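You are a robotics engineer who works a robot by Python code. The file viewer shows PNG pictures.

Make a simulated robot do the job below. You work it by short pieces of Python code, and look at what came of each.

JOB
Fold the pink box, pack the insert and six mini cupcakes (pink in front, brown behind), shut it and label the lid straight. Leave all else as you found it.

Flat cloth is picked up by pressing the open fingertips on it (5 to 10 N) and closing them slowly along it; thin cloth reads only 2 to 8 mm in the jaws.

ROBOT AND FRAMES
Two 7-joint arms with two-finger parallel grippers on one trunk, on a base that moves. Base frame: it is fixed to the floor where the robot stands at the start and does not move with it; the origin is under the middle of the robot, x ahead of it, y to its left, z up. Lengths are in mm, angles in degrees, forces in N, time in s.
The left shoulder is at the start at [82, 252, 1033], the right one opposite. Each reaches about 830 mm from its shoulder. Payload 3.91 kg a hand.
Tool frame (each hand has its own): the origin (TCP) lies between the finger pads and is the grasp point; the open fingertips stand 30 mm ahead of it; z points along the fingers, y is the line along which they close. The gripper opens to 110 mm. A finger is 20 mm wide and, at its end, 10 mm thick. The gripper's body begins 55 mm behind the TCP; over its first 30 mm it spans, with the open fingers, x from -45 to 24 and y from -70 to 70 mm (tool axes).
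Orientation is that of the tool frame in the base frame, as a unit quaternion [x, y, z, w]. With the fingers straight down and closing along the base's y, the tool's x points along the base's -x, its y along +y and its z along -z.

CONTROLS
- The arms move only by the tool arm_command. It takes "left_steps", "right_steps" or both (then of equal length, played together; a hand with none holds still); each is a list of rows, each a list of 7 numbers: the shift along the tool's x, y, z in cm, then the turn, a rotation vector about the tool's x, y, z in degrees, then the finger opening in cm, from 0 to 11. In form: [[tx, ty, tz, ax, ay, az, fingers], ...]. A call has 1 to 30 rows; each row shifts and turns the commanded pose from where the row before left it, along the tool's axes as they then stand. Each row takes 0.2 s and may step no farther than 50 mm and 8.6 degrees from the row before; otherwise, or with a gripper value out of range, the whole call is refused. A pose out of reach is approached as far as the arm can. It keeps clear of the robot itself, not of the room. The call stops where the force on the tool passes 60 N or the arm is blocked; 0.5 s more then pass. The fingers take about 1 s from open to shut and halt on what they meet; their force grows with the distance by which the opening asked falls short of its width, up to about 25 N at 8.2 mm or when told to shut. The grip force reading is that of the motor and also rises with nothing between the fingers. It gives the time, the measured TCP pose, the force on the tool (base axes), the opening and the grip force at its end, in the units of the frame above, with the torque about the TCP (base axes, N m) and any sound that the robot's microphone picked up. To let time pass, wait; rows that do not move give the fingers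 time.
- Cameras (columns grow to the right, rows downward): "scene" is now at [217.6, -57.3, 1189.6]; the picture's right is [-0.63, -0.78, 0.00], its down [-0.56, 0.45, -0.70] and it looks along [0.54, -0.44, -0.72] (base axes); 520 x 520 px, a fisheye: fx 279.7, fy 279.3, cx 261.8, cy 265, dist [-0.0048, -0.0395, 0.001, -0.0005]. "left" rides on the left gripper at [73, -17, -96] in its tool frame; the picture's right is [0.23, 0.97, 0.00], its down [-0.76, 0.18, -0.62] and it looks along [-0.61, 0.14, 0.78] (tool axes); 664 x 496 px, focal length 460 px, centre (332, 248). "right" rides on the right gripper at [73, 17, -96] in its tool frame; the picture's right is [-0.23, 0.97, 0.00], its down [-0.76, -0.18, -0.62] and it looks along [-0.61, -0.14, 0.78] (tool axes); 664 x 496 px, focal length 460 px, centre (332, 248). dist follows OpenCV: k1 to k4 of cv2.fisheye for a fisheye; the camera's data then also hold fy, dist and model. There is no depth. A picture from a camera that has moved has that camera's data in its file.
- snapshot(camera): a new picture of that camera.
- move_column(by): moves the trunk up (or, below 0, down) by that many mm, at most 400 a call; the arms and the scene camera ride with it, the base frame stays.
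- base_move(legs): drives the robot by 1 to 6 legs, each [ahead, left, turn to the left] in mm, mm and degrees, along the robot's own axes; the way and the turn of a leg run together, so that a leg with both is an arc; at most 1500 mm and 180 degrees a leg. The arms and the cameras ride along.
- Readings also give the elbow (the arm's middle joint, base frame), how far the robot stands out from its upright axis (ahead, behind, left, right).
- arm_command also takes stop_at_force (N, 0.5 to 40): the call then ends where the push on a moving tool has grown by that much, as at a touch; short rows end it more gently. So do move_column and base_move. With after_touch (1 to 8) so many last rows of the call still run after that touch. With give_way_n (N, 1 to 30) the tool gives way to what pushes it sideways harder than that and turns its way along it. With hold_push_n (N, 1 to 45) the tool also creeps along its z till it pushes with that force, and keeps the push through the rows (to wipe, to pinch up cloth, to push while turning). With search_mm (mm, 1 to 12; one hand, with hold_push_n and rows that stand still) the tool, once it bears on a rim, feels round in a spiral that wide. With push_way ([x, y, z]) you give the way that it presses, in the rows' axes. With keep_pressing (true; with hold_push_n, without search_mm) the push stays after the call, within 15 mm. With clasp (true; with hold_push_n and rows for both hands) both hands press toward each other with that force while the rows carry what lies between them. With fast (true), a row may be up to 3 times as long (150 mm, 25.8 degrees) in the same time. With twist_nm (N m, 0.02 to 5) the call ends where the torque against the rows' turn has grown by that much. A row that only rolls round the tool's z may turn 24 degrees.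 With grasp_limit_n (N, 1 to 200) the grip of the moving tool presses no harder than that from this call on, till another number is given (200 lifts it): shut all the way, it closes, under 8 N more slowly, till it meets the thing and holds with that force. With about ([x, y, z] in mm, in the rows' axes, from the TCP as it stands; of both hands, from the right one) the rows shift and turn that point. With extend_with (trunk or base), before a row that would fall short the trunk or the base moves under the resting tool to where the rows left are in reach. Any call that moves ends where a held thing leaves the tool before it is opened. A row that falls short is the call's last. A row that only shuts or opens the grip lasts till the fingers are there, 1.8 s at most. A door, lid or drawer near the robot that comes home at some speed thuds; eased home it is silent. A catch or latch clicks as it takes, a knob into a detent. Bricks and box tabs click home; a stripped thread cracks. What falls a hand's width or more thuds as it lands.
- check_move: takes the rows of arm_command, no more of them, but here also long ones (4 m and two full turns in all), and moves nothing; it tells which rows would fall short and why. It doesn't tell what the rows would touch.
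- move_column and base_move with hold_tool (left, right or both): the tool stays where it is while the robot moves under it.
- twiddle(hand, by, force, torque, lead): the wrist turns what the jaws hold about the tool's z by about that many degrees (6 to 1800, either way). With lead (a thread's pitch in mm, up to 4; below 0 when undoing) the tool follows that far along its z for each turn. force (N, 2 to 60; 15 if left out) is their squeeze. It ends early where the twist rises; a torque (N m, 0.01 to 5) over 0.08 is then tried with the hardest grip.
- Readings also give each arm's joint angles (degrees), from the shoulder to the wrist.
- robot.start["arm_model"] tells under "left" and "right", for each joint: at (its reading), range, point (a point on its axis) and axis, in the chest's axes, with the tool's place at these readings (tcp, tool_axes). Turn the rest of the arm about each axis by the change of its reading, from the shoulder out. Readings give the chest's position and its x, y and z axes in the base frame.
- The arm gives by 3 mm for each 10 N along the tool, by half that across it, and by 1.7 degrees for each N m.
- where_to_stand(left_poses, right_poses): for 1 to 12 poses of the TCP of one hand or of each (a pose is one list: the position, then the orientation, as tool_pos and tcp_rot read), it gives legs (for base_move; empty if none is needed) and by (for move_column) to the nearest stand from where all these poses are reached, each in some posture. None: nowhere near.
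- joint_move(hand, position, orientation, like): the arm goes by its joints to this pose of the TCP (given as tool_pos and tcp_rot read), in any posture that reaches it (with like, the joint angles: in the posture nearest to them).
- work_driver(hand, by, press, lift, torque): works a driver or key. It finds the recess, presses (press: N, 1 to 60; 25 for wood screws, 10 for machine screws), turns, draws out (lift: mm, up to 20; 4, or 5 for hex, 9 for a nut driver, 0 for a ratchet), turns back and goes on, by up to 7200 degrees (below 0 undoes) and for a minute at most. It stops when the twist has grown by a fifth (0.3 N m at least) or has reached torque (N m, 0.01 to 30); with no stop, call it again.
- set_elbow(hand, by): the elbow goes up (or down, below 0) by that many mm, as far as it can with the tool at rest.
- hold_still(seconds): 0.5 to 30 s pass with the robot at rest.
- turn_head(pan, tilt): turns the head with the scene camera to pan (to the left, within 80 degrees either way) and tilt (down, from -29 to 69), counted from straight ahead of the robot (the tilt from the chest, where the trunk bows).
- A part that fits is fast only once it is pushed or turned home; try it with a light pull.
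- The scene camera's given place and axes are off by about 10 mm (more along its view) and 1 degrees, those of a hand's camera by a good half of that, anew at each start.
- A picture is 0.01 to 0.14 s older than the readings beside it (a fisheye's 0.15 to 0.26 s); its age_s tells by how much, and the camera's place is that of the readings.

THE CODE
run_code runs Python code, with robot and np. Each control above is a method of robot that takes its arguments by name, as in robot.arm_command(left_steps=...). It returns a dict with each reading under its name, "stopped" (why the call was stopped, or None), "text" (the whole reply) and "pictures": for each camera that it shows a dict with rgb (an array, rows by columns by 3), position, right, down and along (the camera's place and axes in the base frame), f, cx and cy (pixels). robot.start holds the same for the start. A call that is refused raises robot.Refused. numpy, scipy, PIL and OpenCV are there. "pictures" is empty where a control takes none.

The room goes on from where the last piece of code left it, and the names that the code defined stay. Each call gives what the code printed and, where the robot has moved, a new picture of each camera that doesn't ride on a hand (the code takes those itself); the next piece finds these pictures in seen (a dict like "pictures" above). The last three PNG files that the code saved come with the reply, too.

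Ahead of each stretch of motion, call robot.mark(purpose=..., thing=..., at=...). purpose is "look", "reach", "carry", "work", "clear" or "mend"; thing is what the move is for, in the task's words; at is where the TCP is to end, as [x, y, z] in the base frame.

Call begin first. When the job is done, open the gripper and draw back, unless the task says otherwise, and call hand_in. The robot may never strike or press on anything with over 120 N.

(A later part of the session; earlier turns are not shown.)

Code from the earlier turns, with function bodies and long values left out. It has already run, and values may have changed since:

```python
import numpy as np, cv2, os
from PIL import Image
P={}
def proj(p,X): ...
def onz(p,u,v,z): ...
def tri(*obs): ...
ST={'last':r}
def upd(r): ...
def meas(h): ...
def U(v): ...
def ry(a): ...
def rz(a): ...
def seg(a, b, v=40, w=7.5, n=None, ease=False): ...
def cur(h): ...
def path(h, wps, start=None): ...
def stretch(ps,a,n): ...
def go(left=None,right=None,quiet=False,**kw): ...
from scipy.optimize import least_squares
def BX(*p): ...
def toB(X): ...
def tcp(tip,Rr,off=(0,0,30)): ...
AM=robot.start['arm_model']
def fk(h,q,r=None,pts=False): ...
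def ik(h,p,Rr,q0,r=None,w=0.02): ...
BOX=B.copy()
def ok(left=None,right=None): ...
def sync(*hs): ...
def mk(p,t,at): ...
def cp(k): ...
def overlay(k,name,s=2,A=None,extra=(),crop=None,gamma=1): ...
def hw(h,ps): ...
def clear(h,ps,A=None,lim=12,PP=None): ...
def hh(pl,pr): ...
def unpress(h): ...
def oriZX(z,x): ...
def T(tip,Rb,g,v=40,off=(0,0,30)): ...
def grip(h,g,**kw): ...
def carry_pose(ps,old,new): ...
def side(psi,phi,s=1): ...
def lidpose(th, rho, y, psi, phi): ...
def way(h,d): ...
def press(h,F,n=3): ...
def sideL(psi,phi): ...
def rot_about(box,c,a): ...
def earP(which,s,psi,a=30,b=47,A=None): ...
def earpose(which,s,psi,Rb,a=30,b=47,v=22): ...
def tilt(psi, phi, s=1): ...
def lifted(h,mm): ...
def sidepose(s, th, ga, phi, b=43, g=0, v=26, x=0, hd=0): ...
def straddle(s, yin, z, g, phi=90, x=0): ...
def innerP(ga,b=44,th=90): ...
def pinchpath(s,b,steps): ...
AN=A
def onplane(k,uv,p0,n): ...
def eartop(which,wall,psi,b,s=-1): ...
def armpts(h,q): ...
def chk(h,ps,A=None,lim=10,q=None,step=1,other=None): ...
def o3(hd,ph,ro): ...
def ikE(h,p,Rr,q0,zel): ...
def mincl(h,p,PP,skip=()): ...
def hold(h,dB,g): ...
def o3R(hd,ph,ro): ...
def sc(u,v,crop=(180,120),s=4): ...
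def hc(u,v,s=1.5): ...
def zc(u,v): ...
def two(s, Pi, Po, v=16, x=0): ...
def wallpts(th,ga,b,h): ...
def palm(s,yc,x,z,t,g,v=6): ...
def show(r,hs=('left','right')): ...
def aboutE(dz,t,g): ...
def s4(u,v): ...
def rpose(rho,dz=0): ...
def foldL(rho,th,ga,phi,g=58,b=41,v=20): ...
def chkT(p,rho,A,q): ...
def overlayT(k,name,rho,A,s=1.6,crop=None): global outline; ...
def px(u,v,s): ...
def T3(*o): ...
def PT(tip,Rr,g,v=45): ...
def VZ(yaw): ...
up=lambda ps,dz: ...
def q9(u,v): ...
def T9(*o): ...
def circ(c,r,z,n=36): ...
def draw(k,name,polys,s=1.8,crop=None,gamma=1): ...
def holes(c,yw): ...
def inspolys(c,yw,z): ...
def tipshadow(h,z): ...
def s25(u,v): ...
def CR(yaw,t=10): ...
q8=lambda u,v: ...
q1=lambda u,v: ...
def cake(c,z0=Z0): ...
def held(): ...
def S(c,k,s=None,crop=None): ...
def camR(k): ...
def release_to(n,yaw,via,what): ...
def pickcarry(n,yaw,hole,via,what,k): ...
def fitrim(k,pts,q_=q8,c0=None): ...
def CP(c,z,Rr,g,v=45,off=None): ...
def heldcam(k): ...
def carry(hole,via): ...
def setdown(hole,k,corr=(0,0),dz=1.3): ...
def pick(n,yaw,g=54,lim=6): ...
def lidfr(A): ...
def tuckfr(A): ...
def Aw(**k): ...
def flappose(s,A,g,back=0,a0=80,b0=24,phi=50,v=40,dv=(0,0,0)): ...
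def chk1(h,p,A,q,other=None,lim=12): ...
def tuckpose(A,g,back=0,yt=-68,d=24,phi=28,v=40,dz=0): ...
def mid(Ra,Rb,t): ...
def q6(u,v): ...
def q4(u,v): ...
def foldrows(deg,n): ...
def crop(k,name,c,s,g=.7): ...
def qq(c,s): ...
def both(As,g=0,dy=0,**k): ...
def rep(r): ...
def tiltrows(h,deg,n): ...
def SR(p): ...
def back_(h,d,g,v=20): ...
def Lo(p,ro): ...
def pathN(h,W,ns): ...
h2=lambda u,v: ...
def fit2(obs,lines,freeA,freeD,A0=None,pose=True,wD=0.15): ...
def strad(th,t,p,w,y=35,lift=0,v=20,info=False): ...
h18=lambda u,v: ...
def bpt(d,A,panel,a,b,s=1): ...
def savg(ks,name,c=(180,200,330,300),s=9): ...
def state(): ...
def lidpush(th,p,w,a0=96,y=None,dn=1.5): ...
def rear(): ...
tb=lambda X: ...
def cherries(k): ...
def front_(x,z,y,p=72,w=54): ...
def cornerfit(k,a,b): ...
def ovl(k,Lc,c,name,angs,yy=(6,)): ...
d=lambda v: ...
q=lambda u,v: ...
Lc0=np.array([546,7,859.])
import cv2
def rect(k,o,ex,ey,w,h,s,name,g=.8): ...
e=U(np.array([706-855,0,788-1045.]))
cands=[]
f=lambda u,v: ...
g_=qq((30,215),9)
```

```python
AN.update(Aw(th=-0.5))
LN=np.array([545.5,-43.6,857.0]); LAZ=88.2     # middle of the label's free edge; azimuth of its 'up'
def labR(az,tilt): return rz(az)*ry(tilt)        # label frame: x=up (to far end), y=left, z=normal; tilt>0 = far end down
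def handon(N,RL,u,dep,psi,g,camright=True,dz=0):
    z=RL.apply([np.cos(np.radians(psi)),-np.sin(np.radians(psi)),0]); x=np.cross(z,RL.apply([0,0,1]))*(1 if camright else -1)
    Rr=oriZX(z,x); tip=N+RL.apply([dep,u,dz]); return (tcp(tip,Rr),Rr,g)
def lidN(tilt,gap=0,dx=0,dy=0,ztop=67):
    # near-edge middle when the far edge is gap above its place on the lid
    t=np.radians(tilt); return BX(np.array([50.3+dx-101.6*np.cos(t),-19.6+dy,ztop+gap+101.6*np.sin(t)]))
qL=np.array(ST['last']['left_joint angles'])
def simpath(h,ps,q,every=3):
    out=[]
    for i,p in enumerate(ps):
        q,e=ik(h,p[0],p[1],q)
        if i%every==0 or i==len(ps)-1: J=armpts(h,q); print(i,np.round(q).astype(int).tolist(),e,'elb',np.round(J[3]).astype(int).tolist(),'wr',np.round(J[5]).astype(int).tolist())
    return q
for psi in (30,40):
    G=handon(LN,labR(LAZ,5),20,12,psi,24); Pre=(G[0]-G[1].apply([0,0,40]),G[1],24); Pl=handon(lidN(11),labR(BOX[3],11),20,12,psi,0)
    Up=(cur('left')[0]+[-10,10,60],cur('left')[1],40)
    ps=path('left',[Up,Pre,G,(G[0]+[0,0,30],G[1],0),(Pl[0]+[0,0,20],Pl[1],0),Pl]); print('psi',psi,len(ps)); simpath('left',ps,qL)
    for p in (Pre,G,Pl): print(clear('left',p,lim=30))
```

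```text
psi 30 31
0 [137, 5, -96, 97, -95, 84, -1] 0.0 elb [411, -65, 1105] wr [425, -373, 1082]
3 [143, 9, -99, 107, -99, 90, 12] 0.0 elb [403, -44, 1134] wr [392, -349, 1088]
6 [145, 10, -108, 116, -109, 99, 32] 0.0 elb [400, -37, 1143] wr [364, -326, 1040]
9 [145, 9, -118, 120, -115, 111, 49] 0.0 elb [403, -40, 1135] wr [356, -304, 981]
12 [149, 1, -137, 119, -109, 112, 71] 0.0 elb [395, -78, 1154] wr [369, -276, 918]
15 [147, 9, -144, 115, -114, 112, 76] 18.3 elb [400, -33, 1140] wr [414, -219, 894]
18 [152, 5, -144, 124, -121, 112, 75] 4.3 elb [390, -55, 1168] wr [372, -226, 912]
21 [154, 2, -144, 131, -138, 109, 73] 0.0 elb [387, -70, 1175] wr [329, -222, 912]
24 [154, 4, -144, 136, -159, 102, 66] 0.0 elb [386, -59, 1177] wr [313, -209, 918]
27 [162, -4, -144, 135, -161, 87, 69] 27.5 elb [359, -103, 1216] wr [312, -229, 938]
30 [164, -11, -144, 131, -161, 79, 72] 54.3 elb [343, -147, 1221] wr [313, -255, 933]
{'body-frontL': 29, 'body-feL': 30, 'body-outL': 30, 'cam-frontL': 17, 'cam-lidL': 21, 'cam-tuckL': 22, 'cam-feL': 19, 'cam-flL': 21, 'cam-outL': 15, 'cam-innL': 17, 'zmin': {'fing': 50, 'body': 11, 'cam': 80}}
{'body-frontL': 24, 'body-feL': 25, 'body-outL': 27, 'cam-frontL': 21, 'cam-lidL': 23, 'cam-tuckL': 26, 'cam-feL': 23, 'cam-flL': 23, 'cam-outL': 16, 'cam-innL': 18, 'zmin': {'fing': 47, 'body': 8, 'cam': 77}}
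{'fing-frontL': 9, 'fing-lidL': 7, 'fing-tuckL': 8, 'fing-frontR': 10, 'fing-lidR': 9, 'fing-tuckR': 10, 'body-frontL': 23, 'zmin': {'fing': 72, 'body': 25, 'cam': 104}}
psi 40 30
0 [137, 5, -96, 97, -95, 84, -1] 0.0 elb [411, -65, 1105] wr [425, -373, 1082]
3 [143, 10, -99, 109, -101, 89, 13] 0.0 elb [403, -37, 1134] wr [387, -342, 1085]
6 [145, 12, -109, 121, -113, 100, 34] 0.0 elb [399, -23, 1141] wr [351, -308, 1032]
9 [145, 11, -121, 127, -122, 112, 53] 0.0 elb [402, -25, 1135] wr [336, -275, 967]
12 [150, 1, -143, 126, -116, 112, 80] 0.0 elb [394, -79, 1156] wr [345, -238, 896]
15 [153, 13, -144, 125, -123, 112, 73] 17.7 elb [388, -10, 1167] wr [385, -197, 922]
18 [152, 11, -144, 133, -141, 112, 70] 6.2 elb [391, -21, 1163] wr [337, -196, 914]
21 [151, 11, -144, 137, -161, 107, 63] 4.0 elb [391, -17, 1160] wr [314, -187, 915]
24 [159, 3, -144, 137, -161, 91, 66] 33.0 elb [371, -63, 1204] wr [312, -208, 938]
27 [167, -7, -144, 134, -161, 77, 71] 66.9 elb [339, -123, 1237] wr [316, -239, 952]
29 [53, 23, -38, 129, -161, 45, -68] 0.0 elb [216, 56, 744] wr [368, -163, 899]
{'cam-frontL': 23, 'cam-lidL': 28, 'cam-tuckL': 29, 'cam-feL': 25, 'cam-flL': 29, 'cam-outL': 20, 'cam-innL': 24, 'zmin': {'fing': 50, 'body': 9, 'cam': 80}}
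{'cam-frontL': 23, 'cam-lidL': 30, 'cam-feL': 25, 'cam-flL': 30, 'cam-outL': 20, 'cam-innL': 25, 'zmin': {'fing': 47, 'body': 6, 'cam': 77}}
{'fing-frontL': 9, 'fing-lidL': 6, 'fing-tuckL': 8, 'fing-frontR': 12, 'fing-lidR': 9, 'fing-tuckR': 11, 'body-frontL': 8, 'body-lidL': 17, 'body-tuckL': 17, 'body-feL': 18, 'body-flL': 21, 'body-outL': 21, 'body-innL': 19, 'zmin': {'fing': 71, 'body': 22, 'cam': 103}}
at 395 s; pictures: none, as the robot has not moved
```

```python
for h in ('left','right'): print(h,AM[h]['range'])
def rsh(dx,dy):
    r=dict(ST['last']); r['chest position']=list(np.array(r['chest position'])+rz(-2.4).apply([dx,dy,0])); return r
def margin(h,q):
    lo,hi=np.array(AM[h]['range']).T; return float(np.min(np.minimum(q-lo,hi-q)))
def sols(h,p,r,n=24,seed=0):
    rs=np.random.RandomState(seed); lo,hi=np.array(AM[h]['range']).T; out=[]
    for i in range(n):
        q,e=ik(h,p[0],p[1],lo+(hi-lo)*rs.rand(7),r,w=0.005)
        if e<1: out.append(q)
    return out
def follow(h,ps,q,r):
    m=999; Q=[]
    for p in ps:
        q,e=ik(h,p[0],p[1],q,r)
        if e>1.5: return -1,Q
        m=min(m,margin(h,q)); Q.append(q)
    return m,Q
import time; t0=time.time()
def labpath(psi,cr,phi=5):
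    G=handon(LN,labR(LAZ,phi),20,12,psi,0,cr); Pl=handon(lidN(11),labR(BOX[3],11),20,12,psi,0,cr)
    return [G]+seg(G,Pl,n=7)
for h in ('right','left'):
  for dx,dy in ((0,0),(-150,0),(-150,150),(0,150)):
    for cr in (True,False):
        r=rsh(dx,dy); ps=labpath(28,cr); best=[]
        for q in sols(h,ps[0],r,14):
            m,Q=follow(h,ps,q,r)
            if m>0:
                e=[fk(h,x,r,True)[2][3] for x in (Q[0],Q[-1])]
                best.append((round(m),np.round(Q[0]).astype(int).tolist(),np.round(Q[-1]).astype(int).tolist(),np.round(e).astype(int).tolist()))
        best.sort(key=lambda x:-x[0]); print(h,dx,dy,'camright',cr,len(best))
        for b in best[:3]: print('    ',b)
print(time.time()-t0)
```

```text
left [[-66.0, 170.0], [-23.0, 147.0], [-147.0, 147.0], [2.0, 144.0], [-164.0, 164.0], [-115.0, 115.0], [-172.0, 172.0]]
right [[-66.0, 170.0], [-23.0, 147.0], [-147.0, 147.0], [2.0, 144.0], [-164.0, 164.0], [-115.0, 115.0], [-172.0, 172.0]]
right 0 0 camright True 5
     (3, [62, -17, -47, 85, 28, -32, -108], [55, -20, -54, 97, -76, -97, -39], [[230, -443, 765], [193, -424, 753]])
     (3, [81, -6, -70, 85, 7, -24, -57], [55, -20, -54, 97, -76, -97, -39], [[313, -506, 815], [193, -424, 753]])
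     (3, [59, -20, -44, 85, 29, -34, -115], [55, -20, -54, 97, -76, -97, -39], [[216, -429, 763], [193, -424, 753]])
right 0 0 camright False 4
     (3, [90, -3, -80, 85, -6, -24, 148], [68, -12, -65, 97, -62, -112, 146], [[342, -520, 851], [256, -465, 774]])
     (3, [74, -9, -61, 85, 17, -26, 102], [55, -20, -54, 97, -76, -97, 141], [[284, -488, 790], [193, -424, 753]])
     (3, [59, -20, -44, 85, 29, -34, 65], [55, -20, -54, 97, -76, -97, 141], [[216, -429, 763], [193, -424, 753]])
right -150 0 camright True 6
     (7, [98, -16, -69, 40, -50, 10, 9], [101, -9, -82, 67, -15, -106, -4], [[203, -441, 904], [218, -482, 911]])
     (6, [97, -17, -66, 40, -57, 11, 13], [103, -9, -84, 67, -13, -106, -2], [[200, -439, 900], [220, -483, 916]])
     (6, [105, -15, -87, 40, 18, 8, -39], [82, -17, -53, 67, -51, -94, -22], [[215, -448, 930], [162, -442, 836]])
right -150 0 camright False 5
     (8, [104, -15, -84, 40, 6, 8, 150], [86, -14, -59, 67, -43, -97, 161], [[214, -448, 926], [176, -454, 848]])
     (7, [105, -15, -87, 40, 17, 8, 142], [82, -16, -54, 67, -50, -94, 158], [[215, -448, 930], [163, -443, 837]])
     (3, [91, -20, -50, 40, 97, -17, 23], [78, -20, -46, 67, -59, -89, 154], [[185, -425, 882], [145, -425, 825]])
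right -150 150 camright True 6
     (8, [96, 12, -74, 73, -67, 8, 36], [113, 17, -98, 94, 2, -107, 9], [[215, -455, 886], [236, -483, 964]])
     (8, [98, 13, -77, 73, -56, 6, 28], [110, 17, -95, 94, -1, -107, 6], [[219, -457, 894], [233, -484, 952]])
     (3, [79, 2, -43, 73, 78, -29, -137], [58, -20, -19, 94, -69, -65, -49], [[172, -400, 813], [79, -283, 762]])
right -150 150 camright False 6
     (15, [103, 13, -85, 73, 10, 4, 148], [83, 11, -59, 94, -34, -98, 157], [[227, -461, 916], [177, -449, 824]])
     (3, [69, -17, -13, 73, 59, -50, 30], [58, -20, -19, 94, -69, -65, 131], [[131, -306, 791], [79, -283, 762]])
     (3, [100, 13, -81, 73, -37, 4, -169], [115, 17, -100, 94, 5, -107, -169], [[222, -459, 903], [239, -481, 975]])
right 0 150 camright True 4
     (3, [63, 10, -49, 108, 39, -33, -98], [34, -20, -32, 122, -77, -68, -57], [[247, -448, 751], [101, -278, 724]])
     (3, [44, -18, -22, 108, 43, -57, -137], [34, -20, -32, 122, -77, -68, -57], [[155, -297, 727], [101, -278, 724]])
     (3, [49, -8, -30, 108, 44, -49, -126], [34, -20, -32, 122, -77, -68, -57], [[182, -352, 721], [101, -278, 724]])
right 0 150 camright False 3
     (3, [89, 22, -79, 108, -2, -21, 147], [66, 12, -60, 122, -53, -112, 143], [[330, -517, 855], [254, -456, 758]])
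     (3, [69, 14, -55, 108, 33, -28, 93], [35, -20, -32, 122, -77, -69, 124], [[268, -471, 771], [103, -281, 723]])
     (3, [54, -1, -36, 108, 44, -43, 63], [34, -20, -32, 122, -77, -68, 123], [[204, -390, 726], [102, -278, 724]])
left 0 0 camright True 5
     (10, [52, 6, -33, 113, -76, -104, 148], [59, 24, -50, 131, -6, -56, 135], [[215, -42, 724], [242, 54, 756]])
     (10, [47, -5, -25, 113, -84, -91, 146], [53, 18, -43, 131, -3, -56, 124], [[183, -96, 715], [214, 27, 734]])
     (5, [42, -18, -15, 113, -93, -76, 146], [47, 11, -36, 131, 0, -55, 112], [[152, -166, 724], [183, -11, 715]])
left 0 0 camright False 6
     (10, [46, -6, -23, 113, -85, -89, -34], [52, 17, -42, 131, -3, -56, -58], [[178, -105, 715], [210, 22, 731]])
     (10, [51, 4, -32, 113, -78, -102, -32], [58, 23, -49, 131, -6, -56, -47], [[209, -50, 721], [237, 50, 752]])
     (9, [43, -14, -18, 113, -90, -81, -35], [49, 13, -38, 131, -1, -55, -65], [[160, -144, 719], [192, 1, 720]])
left -150 0 camright True 5
     (11, [68, -12, -11, 78, -85, -80, 158], [68, 12, -37, 102, 13, -42, 114], [[136, -132, 779], [141, -1, 772]])
     (10, [73, 2, -32, 78, -65, -96, 162], [77, 21, -51, 102, 7, -40, 134], [[166, -60, 791], [171, 44, 813]])
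     (5, [78, 9, -43, 78, -54, -104, 167], [83, 25, -60, 102, 3, -39, 146], [[185, -27, 810], [186, 62, 840]])
left -150 0 camright False 6
     (16, [69, -7, -18, 78, -78, -86, -21], [71, 16, -42, 102, 11, -41, -59], [[146, -106, 779], [152, 16, 785]])
     (12, [68, -11, -13, 78, -83, -82, -22], [69, 13, -38, 102, 12, -42, -65], [[138, -126, 779], [144, 3, 775]])
     (11, [68, -12, -12, 78, -84, -81, -22], [68, 13, -37, 102, 12, -42, -66], [[137, -130, 779], [142, 0, 773]])
left -150 150 camright True 0
left -150 150 camright False 6
     (3, [80, -20, -29, 54, -79, -99, -10], [77, -4, -50, 84, -7, -42, -49], [[174, -34, 835], [178, 45, 803]])
     (3, [88, -10, -54, 54, -51, -112, -4], [90, 3, -68, 84, -8, -44, -25], [[211, 9, 858], [223, 83, 853]])
     (3, [80, -20, -29, 54, -79, -99, -10], [77, -4, -50, 84, -7, -42, -49], [[174, -34, 835], [178, 45, 803]])
left 0 150 camright True 7
     (6, [54, -17, -39, 94, -93, -105, 153], [59, -4, -56, 112, -21, -59, 129], [[216, -24, 746], [244, 45, 739]])
     (3, [59, -12, -45, 94, -87, -112, 153], [64, -1, -60, 112, -20, -61, 136], [[241, 0, 749], [267, 60, 750]])
     (3, [59, -12, -45, 94, -87, -112, 153], [64, -1, -60, 112, -20, -61, 136], [[241, 0, 749], [267, 60, 750]])
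left 0 150 camright False 7
     (5, [55, -16, -40, 94, 88, 106, 153], [60, -3, -57, 112, 159, 59, 131], [[221, -19, 746], [249, 48, 741]])
     (3, [52, -20, -36, 94, -97, -101, -27], [57, -5, -54, 112, -21, -57, -54], [[203, -38, 747], [231, 36, 734]])
     (3, [59, -12, -45, 94, -87, -112, -27], [64, -1, -60, 112, -20, -61, -44], [[241, 0, 749], [268, 60, 750]])
204.74951171875
at 395 s; pictures: none, as the robot has not moved
```

```python
def ikm(h,p,Rr,q0,r):
    # IK that prefers room to the joint limits
    lo,hi=np.array(AM[h]['range']).T
    def f(q):
        a,b=fk(h,q,r); m=np.minimum(q-lo,hi-q); return np.r_[a-p,np.degrees((b*Rr.inv()).as_rotvec())*3,(q-q0)*0.004,np.maximum(0,25-m)**2*0.002]
    s=least_squares(f,np.clip(q0,lo+1.1,hi-1.1),bounds=(lo+1,hi-1),max_nfev=60); return s.x,round(float(np.linalg.norm(s.fun[:6])),1)
def PL(az,pitch,roll=0):
    a,p_=np.radians([az,pitch]); return oriZX([np.cos(a)*np.cos(p_),np.sin(a)*np.cos(p_),-np.sin(p_)],[0,0,1])*rz(roll)
psi=24
G=handon(LN,labR(LAZ,8),25,12,psi,0); Pl=handon(lidN(11),labR(BOX[3],11),25,12,psi,0)
print(clear('right',(G[0],G[1],24),lim=30)); print(clear('right',Pl,lim=30))
for az,pt,ro in ((-50,55,0),(-60,60,0),(-60,65,0),(-70,60,0),(-50,65,0),(-50,65,40),(-50,65,-40),(-40,70,0)):
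    Rl=PL(az,pt,ro); tip=BX([35,-12,70]); pl=(tcp(tip,Rl),Rl,0); print(az,pt,ro,'hh',hh(pl,Pl),'wrist',np.round(tip-Rl.apply([0,0,220])))
for dx,dy in ((-110,50),(-130,50),(-130,90),(-160,50)):
    r=rsh(dx,dy)
    a,e=ikm('right',G[0],G[1],np.array([98,0,-75,60,-30,8,0.]),r); b,e2=ikm('right',Pl[0],Pl[1],np.array([105,0,-85,80,-10,-100,0.]),r)
    Rl=PL(-55,62); c,e3=ikm('left',tcp(BX([35,-12,70]),Rl),Rl,qL,r)
    print(dx,dy,[(np.round(x).astype(int).tolist(),y,np.round(fk(h,x,r,True)[2][3]).astype(int).tolist()) for x,y,h in ((a,e,'right'),(b,e2,'right'),(c,e3,'left'))])
```

```text
{'body-frontL': 13, 'body-lidL': 21, 'body-tuckL': 21, 'body-feL': 16, 'body-flL': 24, 'body-outL': 18, 'body-innL': 21, 'cam-frontL': 14, 'cam-lidL': 13, 'cam-tuckL': 16, 'cam-feL': 5, 'cam-beL': 27, 'cam-flL': 13, 'cam-outL': 3, 'cam-innL': 9, 'zmin': {'fing': 48, 'body': 11, 'cam': 49}}
{'fing-frontL': 9, 'fing-lidL': 7, 'fing-tuckL': 8, 'fing-frontR': 11, 'fing-lidR': 10, 'fing-tuckR': 11, 'zmin': {'fing': 72, 'body': 27, 'cam': 69}}
-50 55 0 hh 9 wrist [ 509. -243. 1033.]
-60 60 0 hh 15 wrist [ 535. -245. 1044.]
-60 65 0 hh 23 wrist [ 543. -259. 1052.]
-70 60 0 hh 17 wrist [ 552. -237. 1044.]
-50 65 0 hh 25 wrist [ 530. -269. 1052.]
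-50 65 40 hh 13 wrist [ 530. -269. 1052.]
-50 65 -40 hh 33 wrist [ 530. -269. 1052.]
-40 70 0 hh 35 wrist [ 532. -292. 1060.]
-110 50 [([107, 1, -91, 68, -24, -2, 5], 0.0, [274, -492, 932]), ([76, -5, -57, 90, -47, -98, -29], 0.0, [190, -458, 797]), ([124, 0, -87, 47, -89, 65, -6], 0.0, [309, -41, 1035])]
-130 50 [([106, -1, -88, 62, -26, 3, 6], 0.0, [253, -479, 929]), ([80, -4, -59, 86, -43, -98, -25], 0.0, [187, -463, 814]), ([125, -5, -87, 35, -86, 65, -14], 0.0, [283, -71, 1036])]
-130 90 [([106, 6, -89, 69, -26, 3, 6], 0.0, [254, -480, 929]), ([78, 2, -56, 93, -42, -97, -27], 0.0, [182, -456, 804]), ([125, -19, -89, 12, -80, 65, -23], 1.5, [257, -108, 1039])]
-160 50 [([105, -5, -83, 50, -28, 11, 3], 0.0, [219, -453, 926]), ([88, -2, -65, 79, -33, -97, -18], 0.0, [183, -471, 848]), ([124, -16, -83, 11, -84, 64, -28], 9.9, [234, -128, 1038])]
at 395 s; pictures: none, as the robot has not moved
```

```python
for psi,phi,u in ((24,11,25),(24,13,25),(20,13,25),(24,15,25),(28,13,25),(24,13,10)):
    RL=labR(LAZ,phi); N=LN+[0,0,13*np.sin(np.radians(phi))*0.7]
    G=handon(N,RL,u,13,psi,24); c=clear('right',G,lim=22); print(psi,phi,u,{k:v for k,v in c.items() if k[-4:] in('outL','ontL','lidL','zmin')})
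S('scene','s141',s=0); crop('s141','s141c',(300,130,420,260),8,.7); crop('s0','s0c',(260,130,400,260),8,.7)
```

```text
24 11 25 {'body-frontL': 18, 'body-outL': 22, 'cam-frontL': 16, 'cam-lidL': 14, 'cam-outL': 2, 'zmin': {'fing': 50, 'body': 16, 'cam': 58}}
24 13 25 {'body-frontL': 22, 'cam-frontL': 18, 'cam-lidL': 17, 'cam-outL': 7, 'zmin': {'fing': 50, 'body': 18, 'cam': 63}}
20 13 25 {'body-frontL': 13, 'body-lidL': 19, 'body-outL': 17, 'cam-lidL': 17, 'cam-outL': 8, 'zmin': {'fing': 51, 'body': 19, 'cam': 62}}
24 15 25 {'cam-frontL': 22, 'cam-lidL': 21, 'cam-outL': 11, 'zmin': {'fing': 51, 'body': 21, 'cam': 67}}
28 13 25 {'cam-frontL': 11, 'cam-lidL': 17, 'cam-outL': 6, 'zmin': {'fing': 50, 'body': 17, 'cam': 63}}
24 13 10 {'body-frontL': 11, 'body-lidL': 18, 'body-outL': 15, 'cam-lidL': 18, 'cam-outL': 7, 'zmin': {'fing': 50, 'body': 18, 'cam': 63}}
at 395 s; pictures: s141c.png, s0c.png
```

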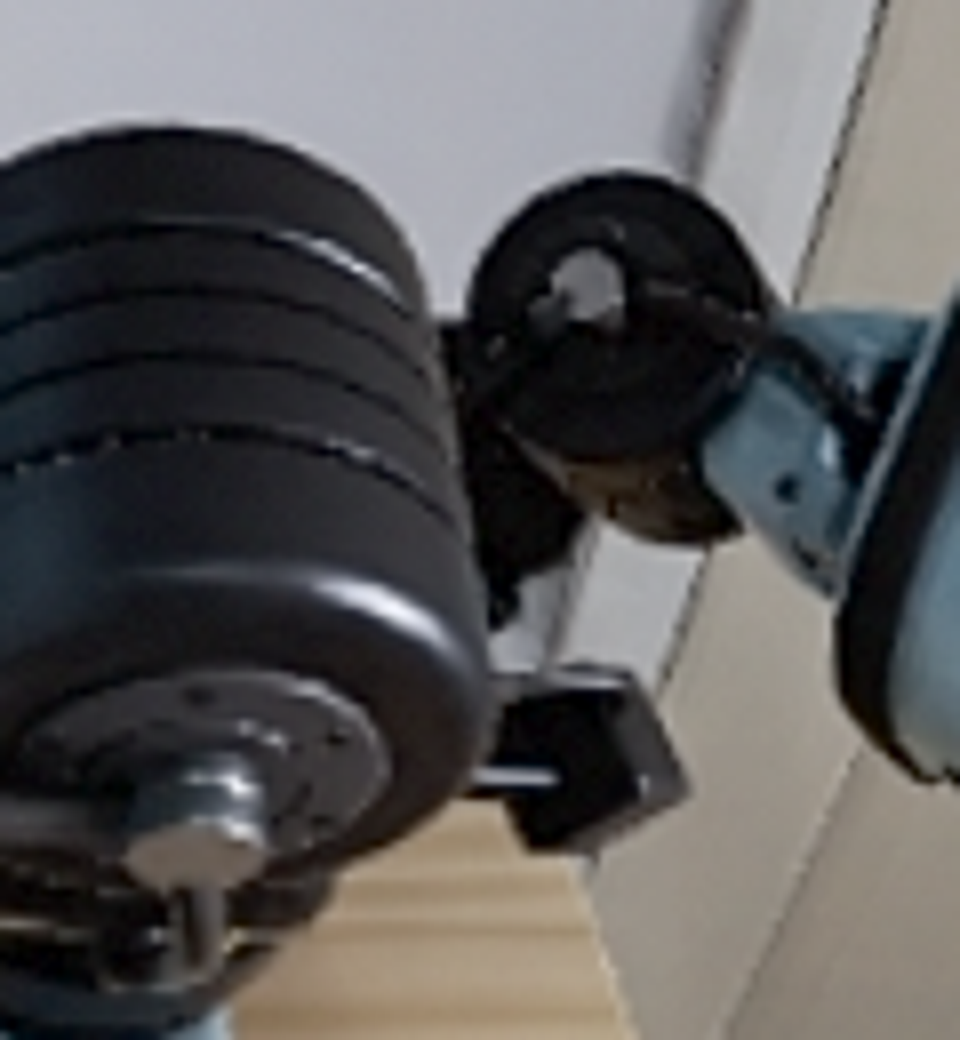

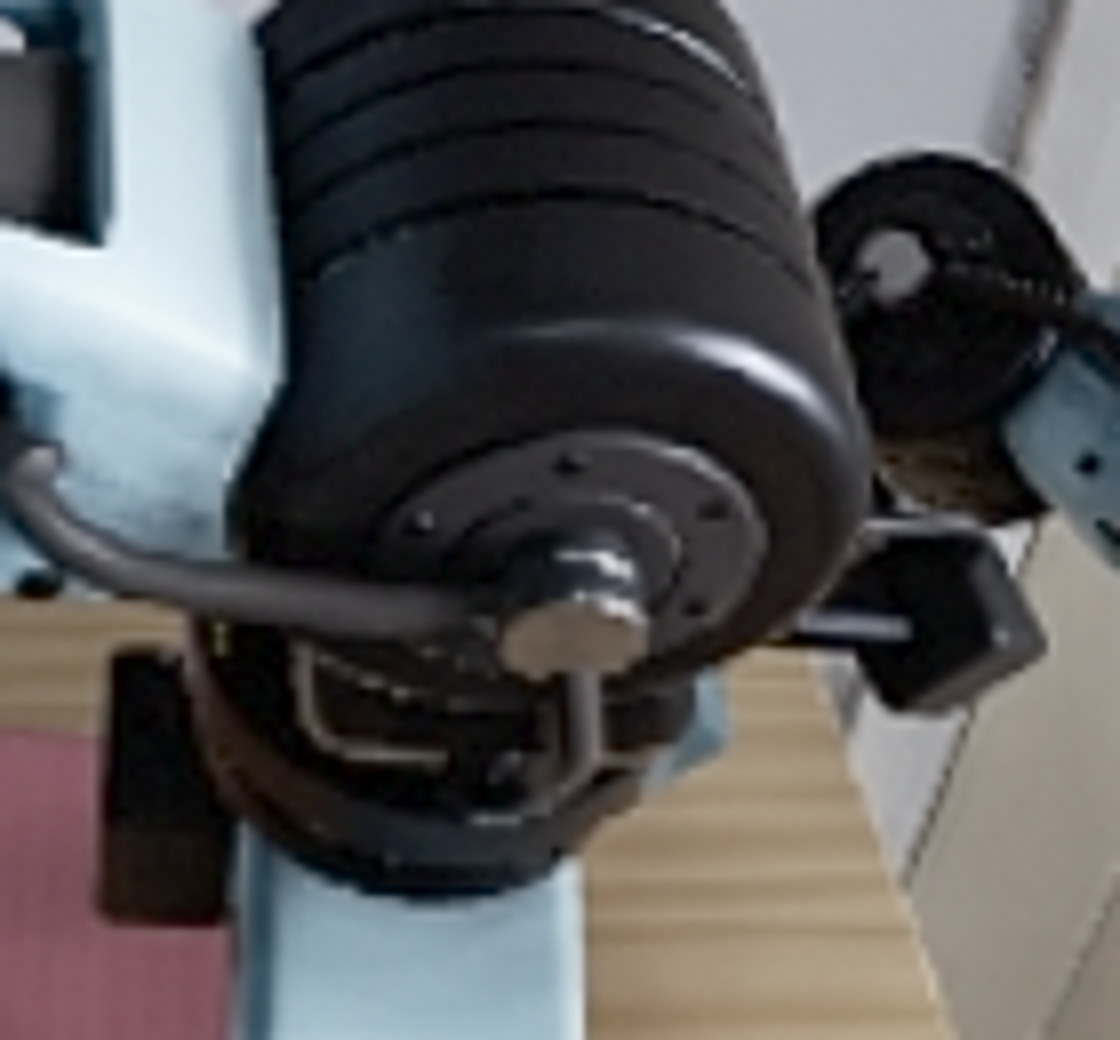

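```python
p,Rm=meas('left'); M=np.array([[0.23,0.97,0],[-0.76,0.18,-0.62],[-0.61,0.14,0.78]])
def cube(a,b,c):
    E=[]
    for i in range(3):
        for s1 in (0,1):
            for s2 in (0,1):
                lim=[a,b,c]; o=[k for k in range(3) if k!=i]; x=np.zeros((2,3)); x[:,i]=lim[i]; x[:,o[0]]=lim[o[0]][s1]; x[:,o[1]]=lim[o[1]][s2]; E.append(x)
    return E
draw('s141','camfit',[Rm.apply(e@M+[73,-17,-96])+p for e in cube((-22,22),(-22,22),(-28,2))]+[Rm.apply(e)+p for e in cube((-45,24),(-70,70),(-85,-55))],s=6,crop=(260,170,420,320),gamma=.6)
```

```text
at 395 s; pictures: camfit.png
```

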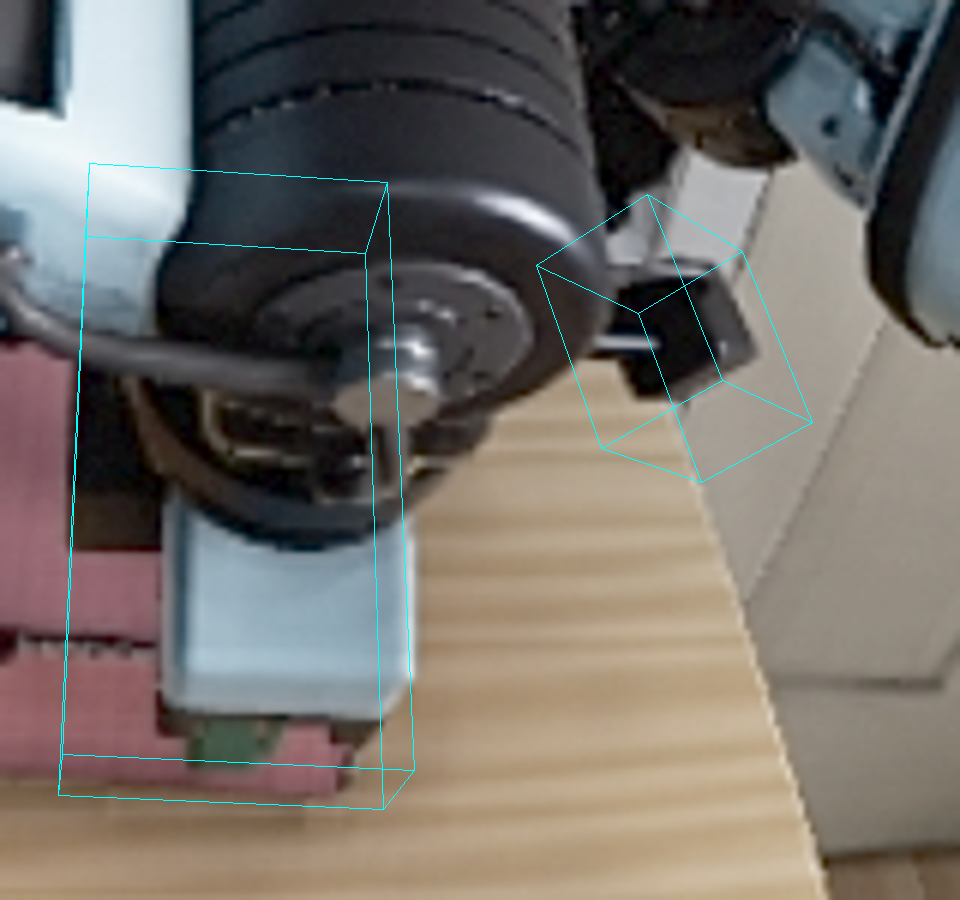

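```python
sync()
DB=rz(-2.4).apply([-130,50,0]); print(DB)
PSI,PHI,UU,DEP=24,11,25,13
G=handon(LN+[0,0,1.7],labR(LAZ,PHI),UU,DEP,PSI,26)
RW=PL(-52,64,-15); LWt=np.array([535,-285,985.]); LW=(tcp(LWt,RW),RW,30)
a=cur('left'); L=path('left',[(a[0]+[0,0,30],a[1],50,30),(LW[0]-DB,LW[1],30,45)])
b=cur('right'); R1=mid(b[1],G[1],.25); R2=mid(b[1],G[1],.45)
Rt=[(b[0]+rz(BOX[3]).apply([8,-10,28]),b[1],0),(tcp(BX([90,-85,100]),R1),R1,10),(tcp(np.array([455,-375,905.])-DB,R2),R2,20)]
Rp=pathN('right',Rt,[1,3,3]); print(len(L),len(Rp))
n=max(len(L),len(Rp)); Ls=stretch(L,cur('left'),n); Rs=stretch(Rp,cur('right'),n)
for l,r_ in zip(Ls,Rs): print(hh(l,r_),clear('right',r_,lim=12),clear('left',l,lim=8))
print(ok(left=L,right=Rp))
qa=simpath('left',Ls,qL,4); qb=simpath('right',Rs,np.array(ST['last']['right_joint angles']),4)
```

```text
[-127.8   55.4    0. ]
10 7
50 {'fing-backR': 7, 'fing-lidR': 7, 'fing-beR': 12, 'fing-flR': 7, 'fing-outR': 11, 'zmin': {'fing': 39, 'body': 74, 'cam': 179}} {'zmin': {'fing': 78, 'body': 144, 'cam': 194}}
53 {'fing-backR': 8, 'fing-lidR': 8, 'fing-flR': 11, 'zmin': {'fing': 53, 'body': 83, 'cam': 190}} {'zmin': {'fing': 91, 'body': 157, 'cam': 213}}
64 {'fing-backR': 10, 'fing-lidR': 10, 'zmin': {'fing': 62, 'body': 85, 'cam': 195}} {'zmin': {'fing': 104, 'body': 170, 'cam': 232}}
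67 {'zmin': {'fing': 72, 'body': 87, 'cam': 199}} {'zmin': {'fing': 117, 'body': 184, 'cam': 250}}
66 {'zmin': {'fing': 81, 'body': 89, 'cam': 202}} {'zmin': {'fing': 131, 'body': 196, 'cam': 267}}
67 {'zmin': {'fing': 89, 'body': 90, 'cam': 204}} {'zmin': {'fing': 144, 'body': 209, 'cam': 283}}
60 {'zmin': {'fing': 92, 'body': 89, 'cam': 202}} {'zmin': {'fing': 158, 'body': 223, 'cam': 299}}
67 {'zmin': {'fing': 96, 'body': 88, 'cam': 201}} {'zmin': {'fing': 172, 'body': 237, 'cam': 311}}
85 {'zmin': {'fing': 100, 'body': 88, 'cam': 199}} {'zmin': {'fing': 184, 'body': 245, 'cam': 322}}
110 {'zmin': {'fing': 103, 'body': 87, 'cam': 197}} {'zmin': {'fing': 195, 'body': 251, 'cam': 332}}
True
0 [137, 4, -96, 95, -95, 83, -2] 0.0 elb [411, -70, 1104] wr [430, -378, 1082]
4 [136, 10, -90, 83, -90, 81, 7] 0.0 elb [411, -38, 1103] wr [514, -327, 1131]
8 [136, 11, -85, 67, -85, 78, 16] 0.0 elb [410, -33, 1106] wr [587, -276, 1173]
9 [137, 10, -84, 62, -85, 78, 18] 0.0 elb [410, -36, 1108] wr [603, -264, 1183]
0 [123, 29, -98, 69, -49, 55, -62] 0.0 elb [361, -706, 1024] wr [623, -548, 984]
4 [124, 34, -95, 69, -39, 57, -50] 0.0 elb [348, -731, 1028] wr [622, -592, 1004]
8 [124, 45, -95, 85, -33, 49, -34] 0.0 elb [309, -782, 1029] wr [571, -621, 1002]
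9 [124, 48, -95, 89, -31, 46, -31] 0.0 elb [297, -794, 1029] wr [555, -626, 1001]
at 395 s; pictures: scene
```

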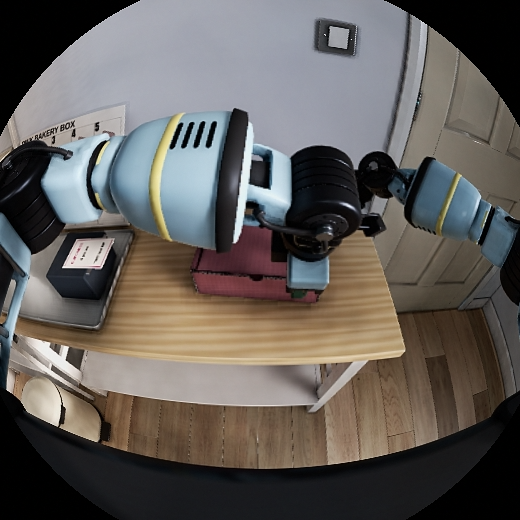

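```python
mk('clear','lid',L[-1][0])
r=go(left=L,right=Rp,quiet=True); rep(r); print(r['left_joint angles'],r['right_joint angles'])
S('left','l142'); S('scene','s142',s=0); crop('s142','s142c',(180,200,340,320),7,.65)
```

```text
[107.7  -4.5 200. ] [  36.6 -102.6  121.6] F [0.6 0.5 0.1] [-0.1  0.1 -0.3] T [-0.01, 0.03, 0.06] [-0.03, -0.03, -0.01] w 30.6 20.2 None
[135.5, 10.5, -82.5, 62.4, -85.8, 77.7, 18.8] [122.9, 48.4, -94.3, 89.4, -31.8, 46.3, -30.6]
at 398 s; pictures: scene, l142.png, s142c.png
```

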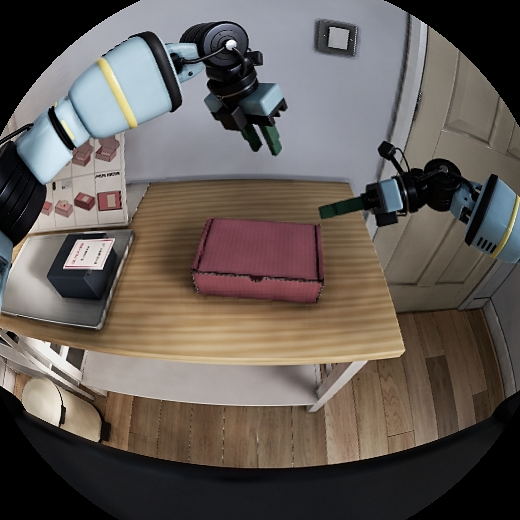

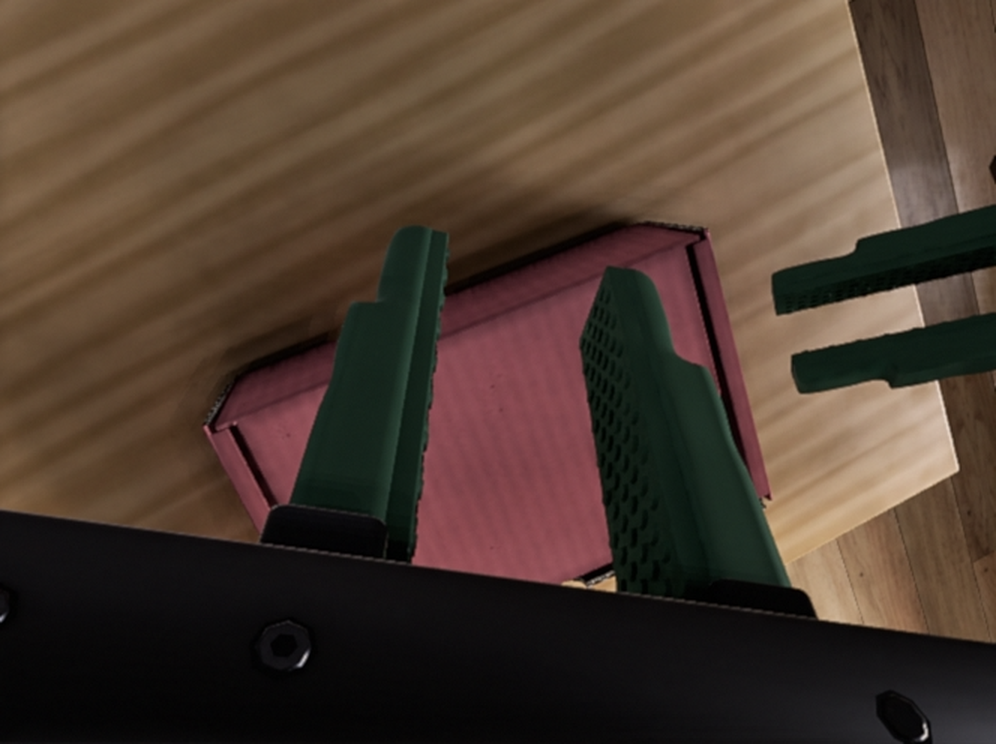

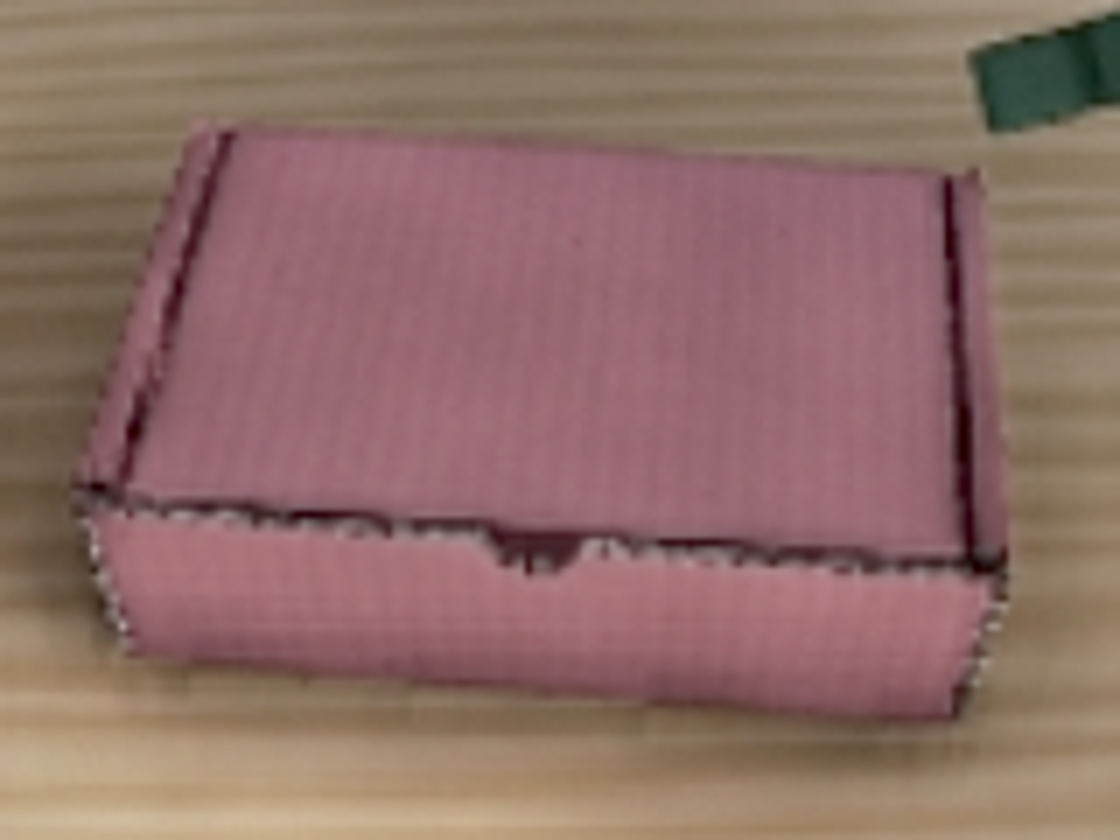

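```python
mk('reach','label',cur('right')[0]+DB)
r=upd(robot.base_move(legs=[[-130,50,0]])); sync(); print(r['text'][:1500])
S('scene','s143'); S('left','l143')
```

```text
time: 399.5
left_tool_pos: [526.0, -274.2, 1009.8]
left_tcp_rot: [0.923, -0.31, 0.188, 0.125]
left_wrist_force: [0.1, 0.7, 0.0]
left_ft_torque: [0.0, -0.01, -0.03]
left_gripper_width: 30.6
left_gripper_force: 0.1
left_joint angles: [135.5, 10.5, -82.5, 62.4, -85.8, 77.7, 18.8]
left_elbow: [283.6, 19.5, 1105.6]
right_tool_pos: [451.1, -400.5, 917.7]
right_tcp_rot: [0.791, 0.302, 0.257, -0.465]
right_wrist_force: [-0.4, 0.0, -0.3]
right_ft_torque: [-0.02, 0.02, -0.01]
right_gripper_width: 20.2
right_gripper_force: 0.0
right_joint angles: [122.9, 48.3, -94.3, 89.4, -31.9, 46.2, -30.7]
right_elbow: [170.3, -738.4, 1027.6]
trunk travel left (down, up): [-295.0, 220.0]
robot x, y, heading: [-134.2, -243.9, -2.4]
stands out: [718.0, 317.0, 356.0, 550.0]
chest position: [-70.2, -247.7, 1046.1]
chest axes: [[0.8296, -0.0361, -0.5572], [0.0433, 0.9991, -0.0002], [0.5567, -0.0239, 0.8304]]
head pan, tilt: [0.0, 50.0]
stops so far: 1, the hardest at 61 N
at 399 s; pictures: scene, s143.png, l143.png
```

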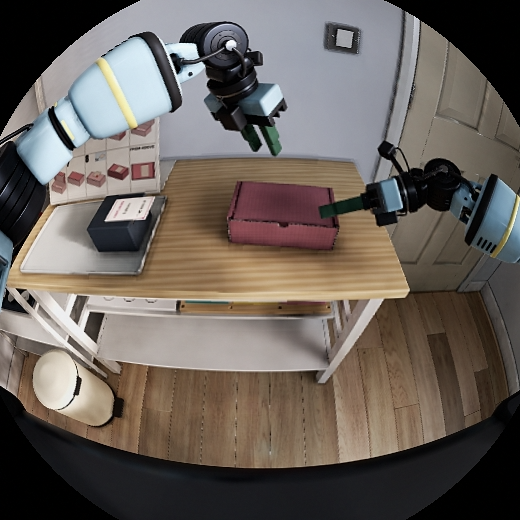

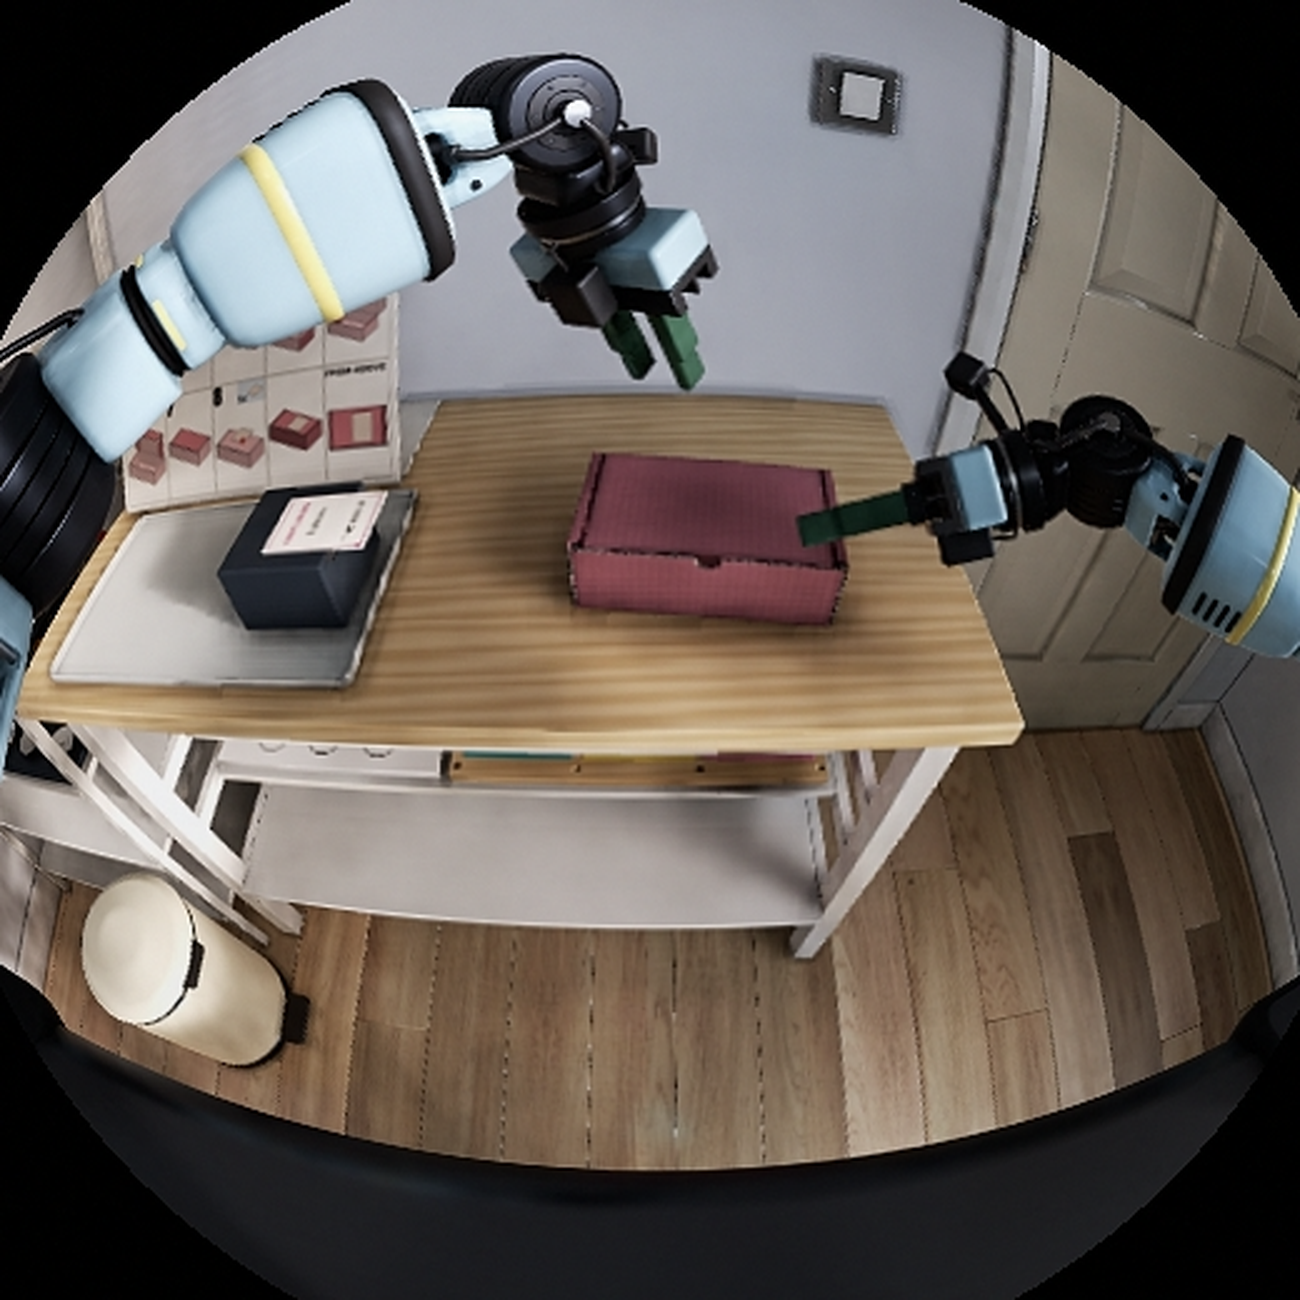

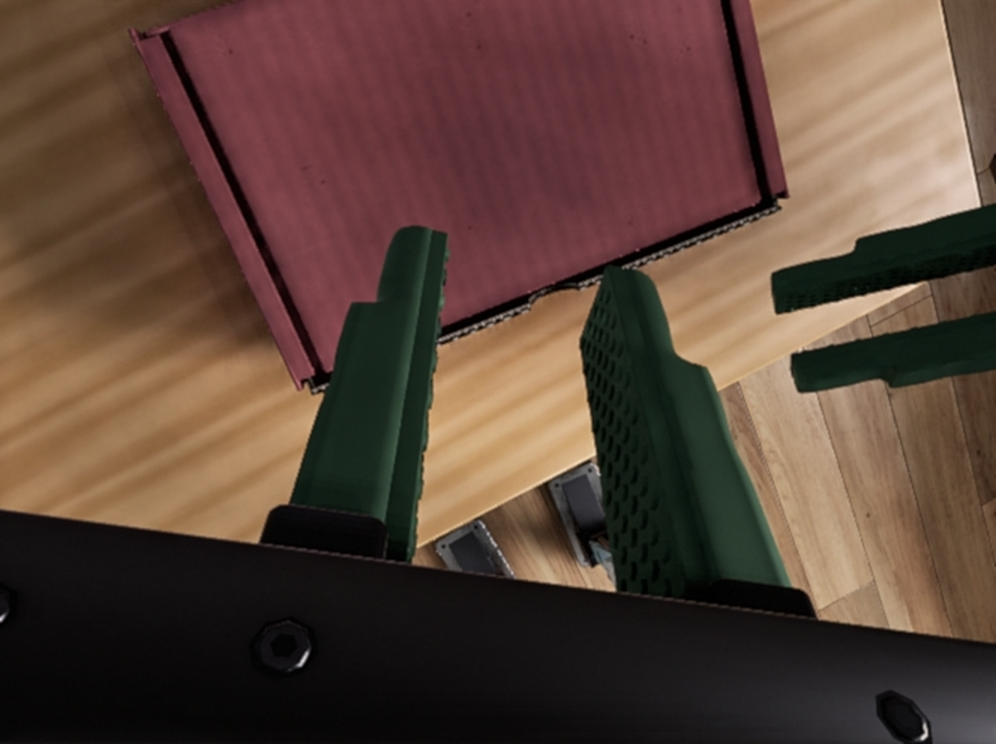

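```python
f=lambda u,v:px(u,v,1.5)
for nm,uv in (('BL',(131,31)),('FL',(298,390)),('FR',(789,196))):
    X=onz(cp('l143'),*f(*uv),783+69.3); print(nm,np.round(X,1),np.round(toB(X),1))
for nm,uv in (('BL',(204,427)),('BR',(708,229)),('FR',(771,497))):
    X=onz(cp('l142'),*f(*uv),783+69.3); print(nm,np.round(X,1),np.round(toB(X),1))
def labpoly(N,RL): return [N+RL.apply(v) for v in ([0,38.1,0],[101.6,38.1,0],[101.6,-38.1,0],[0,-38.1,0],[0,38.1,0])]
S('scene','s143b',s=0)
draw('s143','lab2',[labpoly(LN,labR(LAZ,-1.2))],s=10,crop=(80,180,180,260),gamma=.8)
overlay('l143','o143',s=1.6)
```

```text
BL [ 641.5 -225.2  852.3] [ 75.1 107.3  69.3]
FL [ 509.2 -208.5  852.3] [-58.3 110.7  69.3]
FR [ 483.1 -423.8  852.3] [ -62.5 -106.2   69.3]
BL [ 641.  -227.7  852.3] [ 74.8 104.8  69.3]
BR [ 614.9 -443.   852.3] [  70.5 -112.    69.3]
FR [ 483.5 -426.1  852.3] [ -61.9 -108.4   69.3]
at 399 s; pictures: lab2.png, o143.png
```

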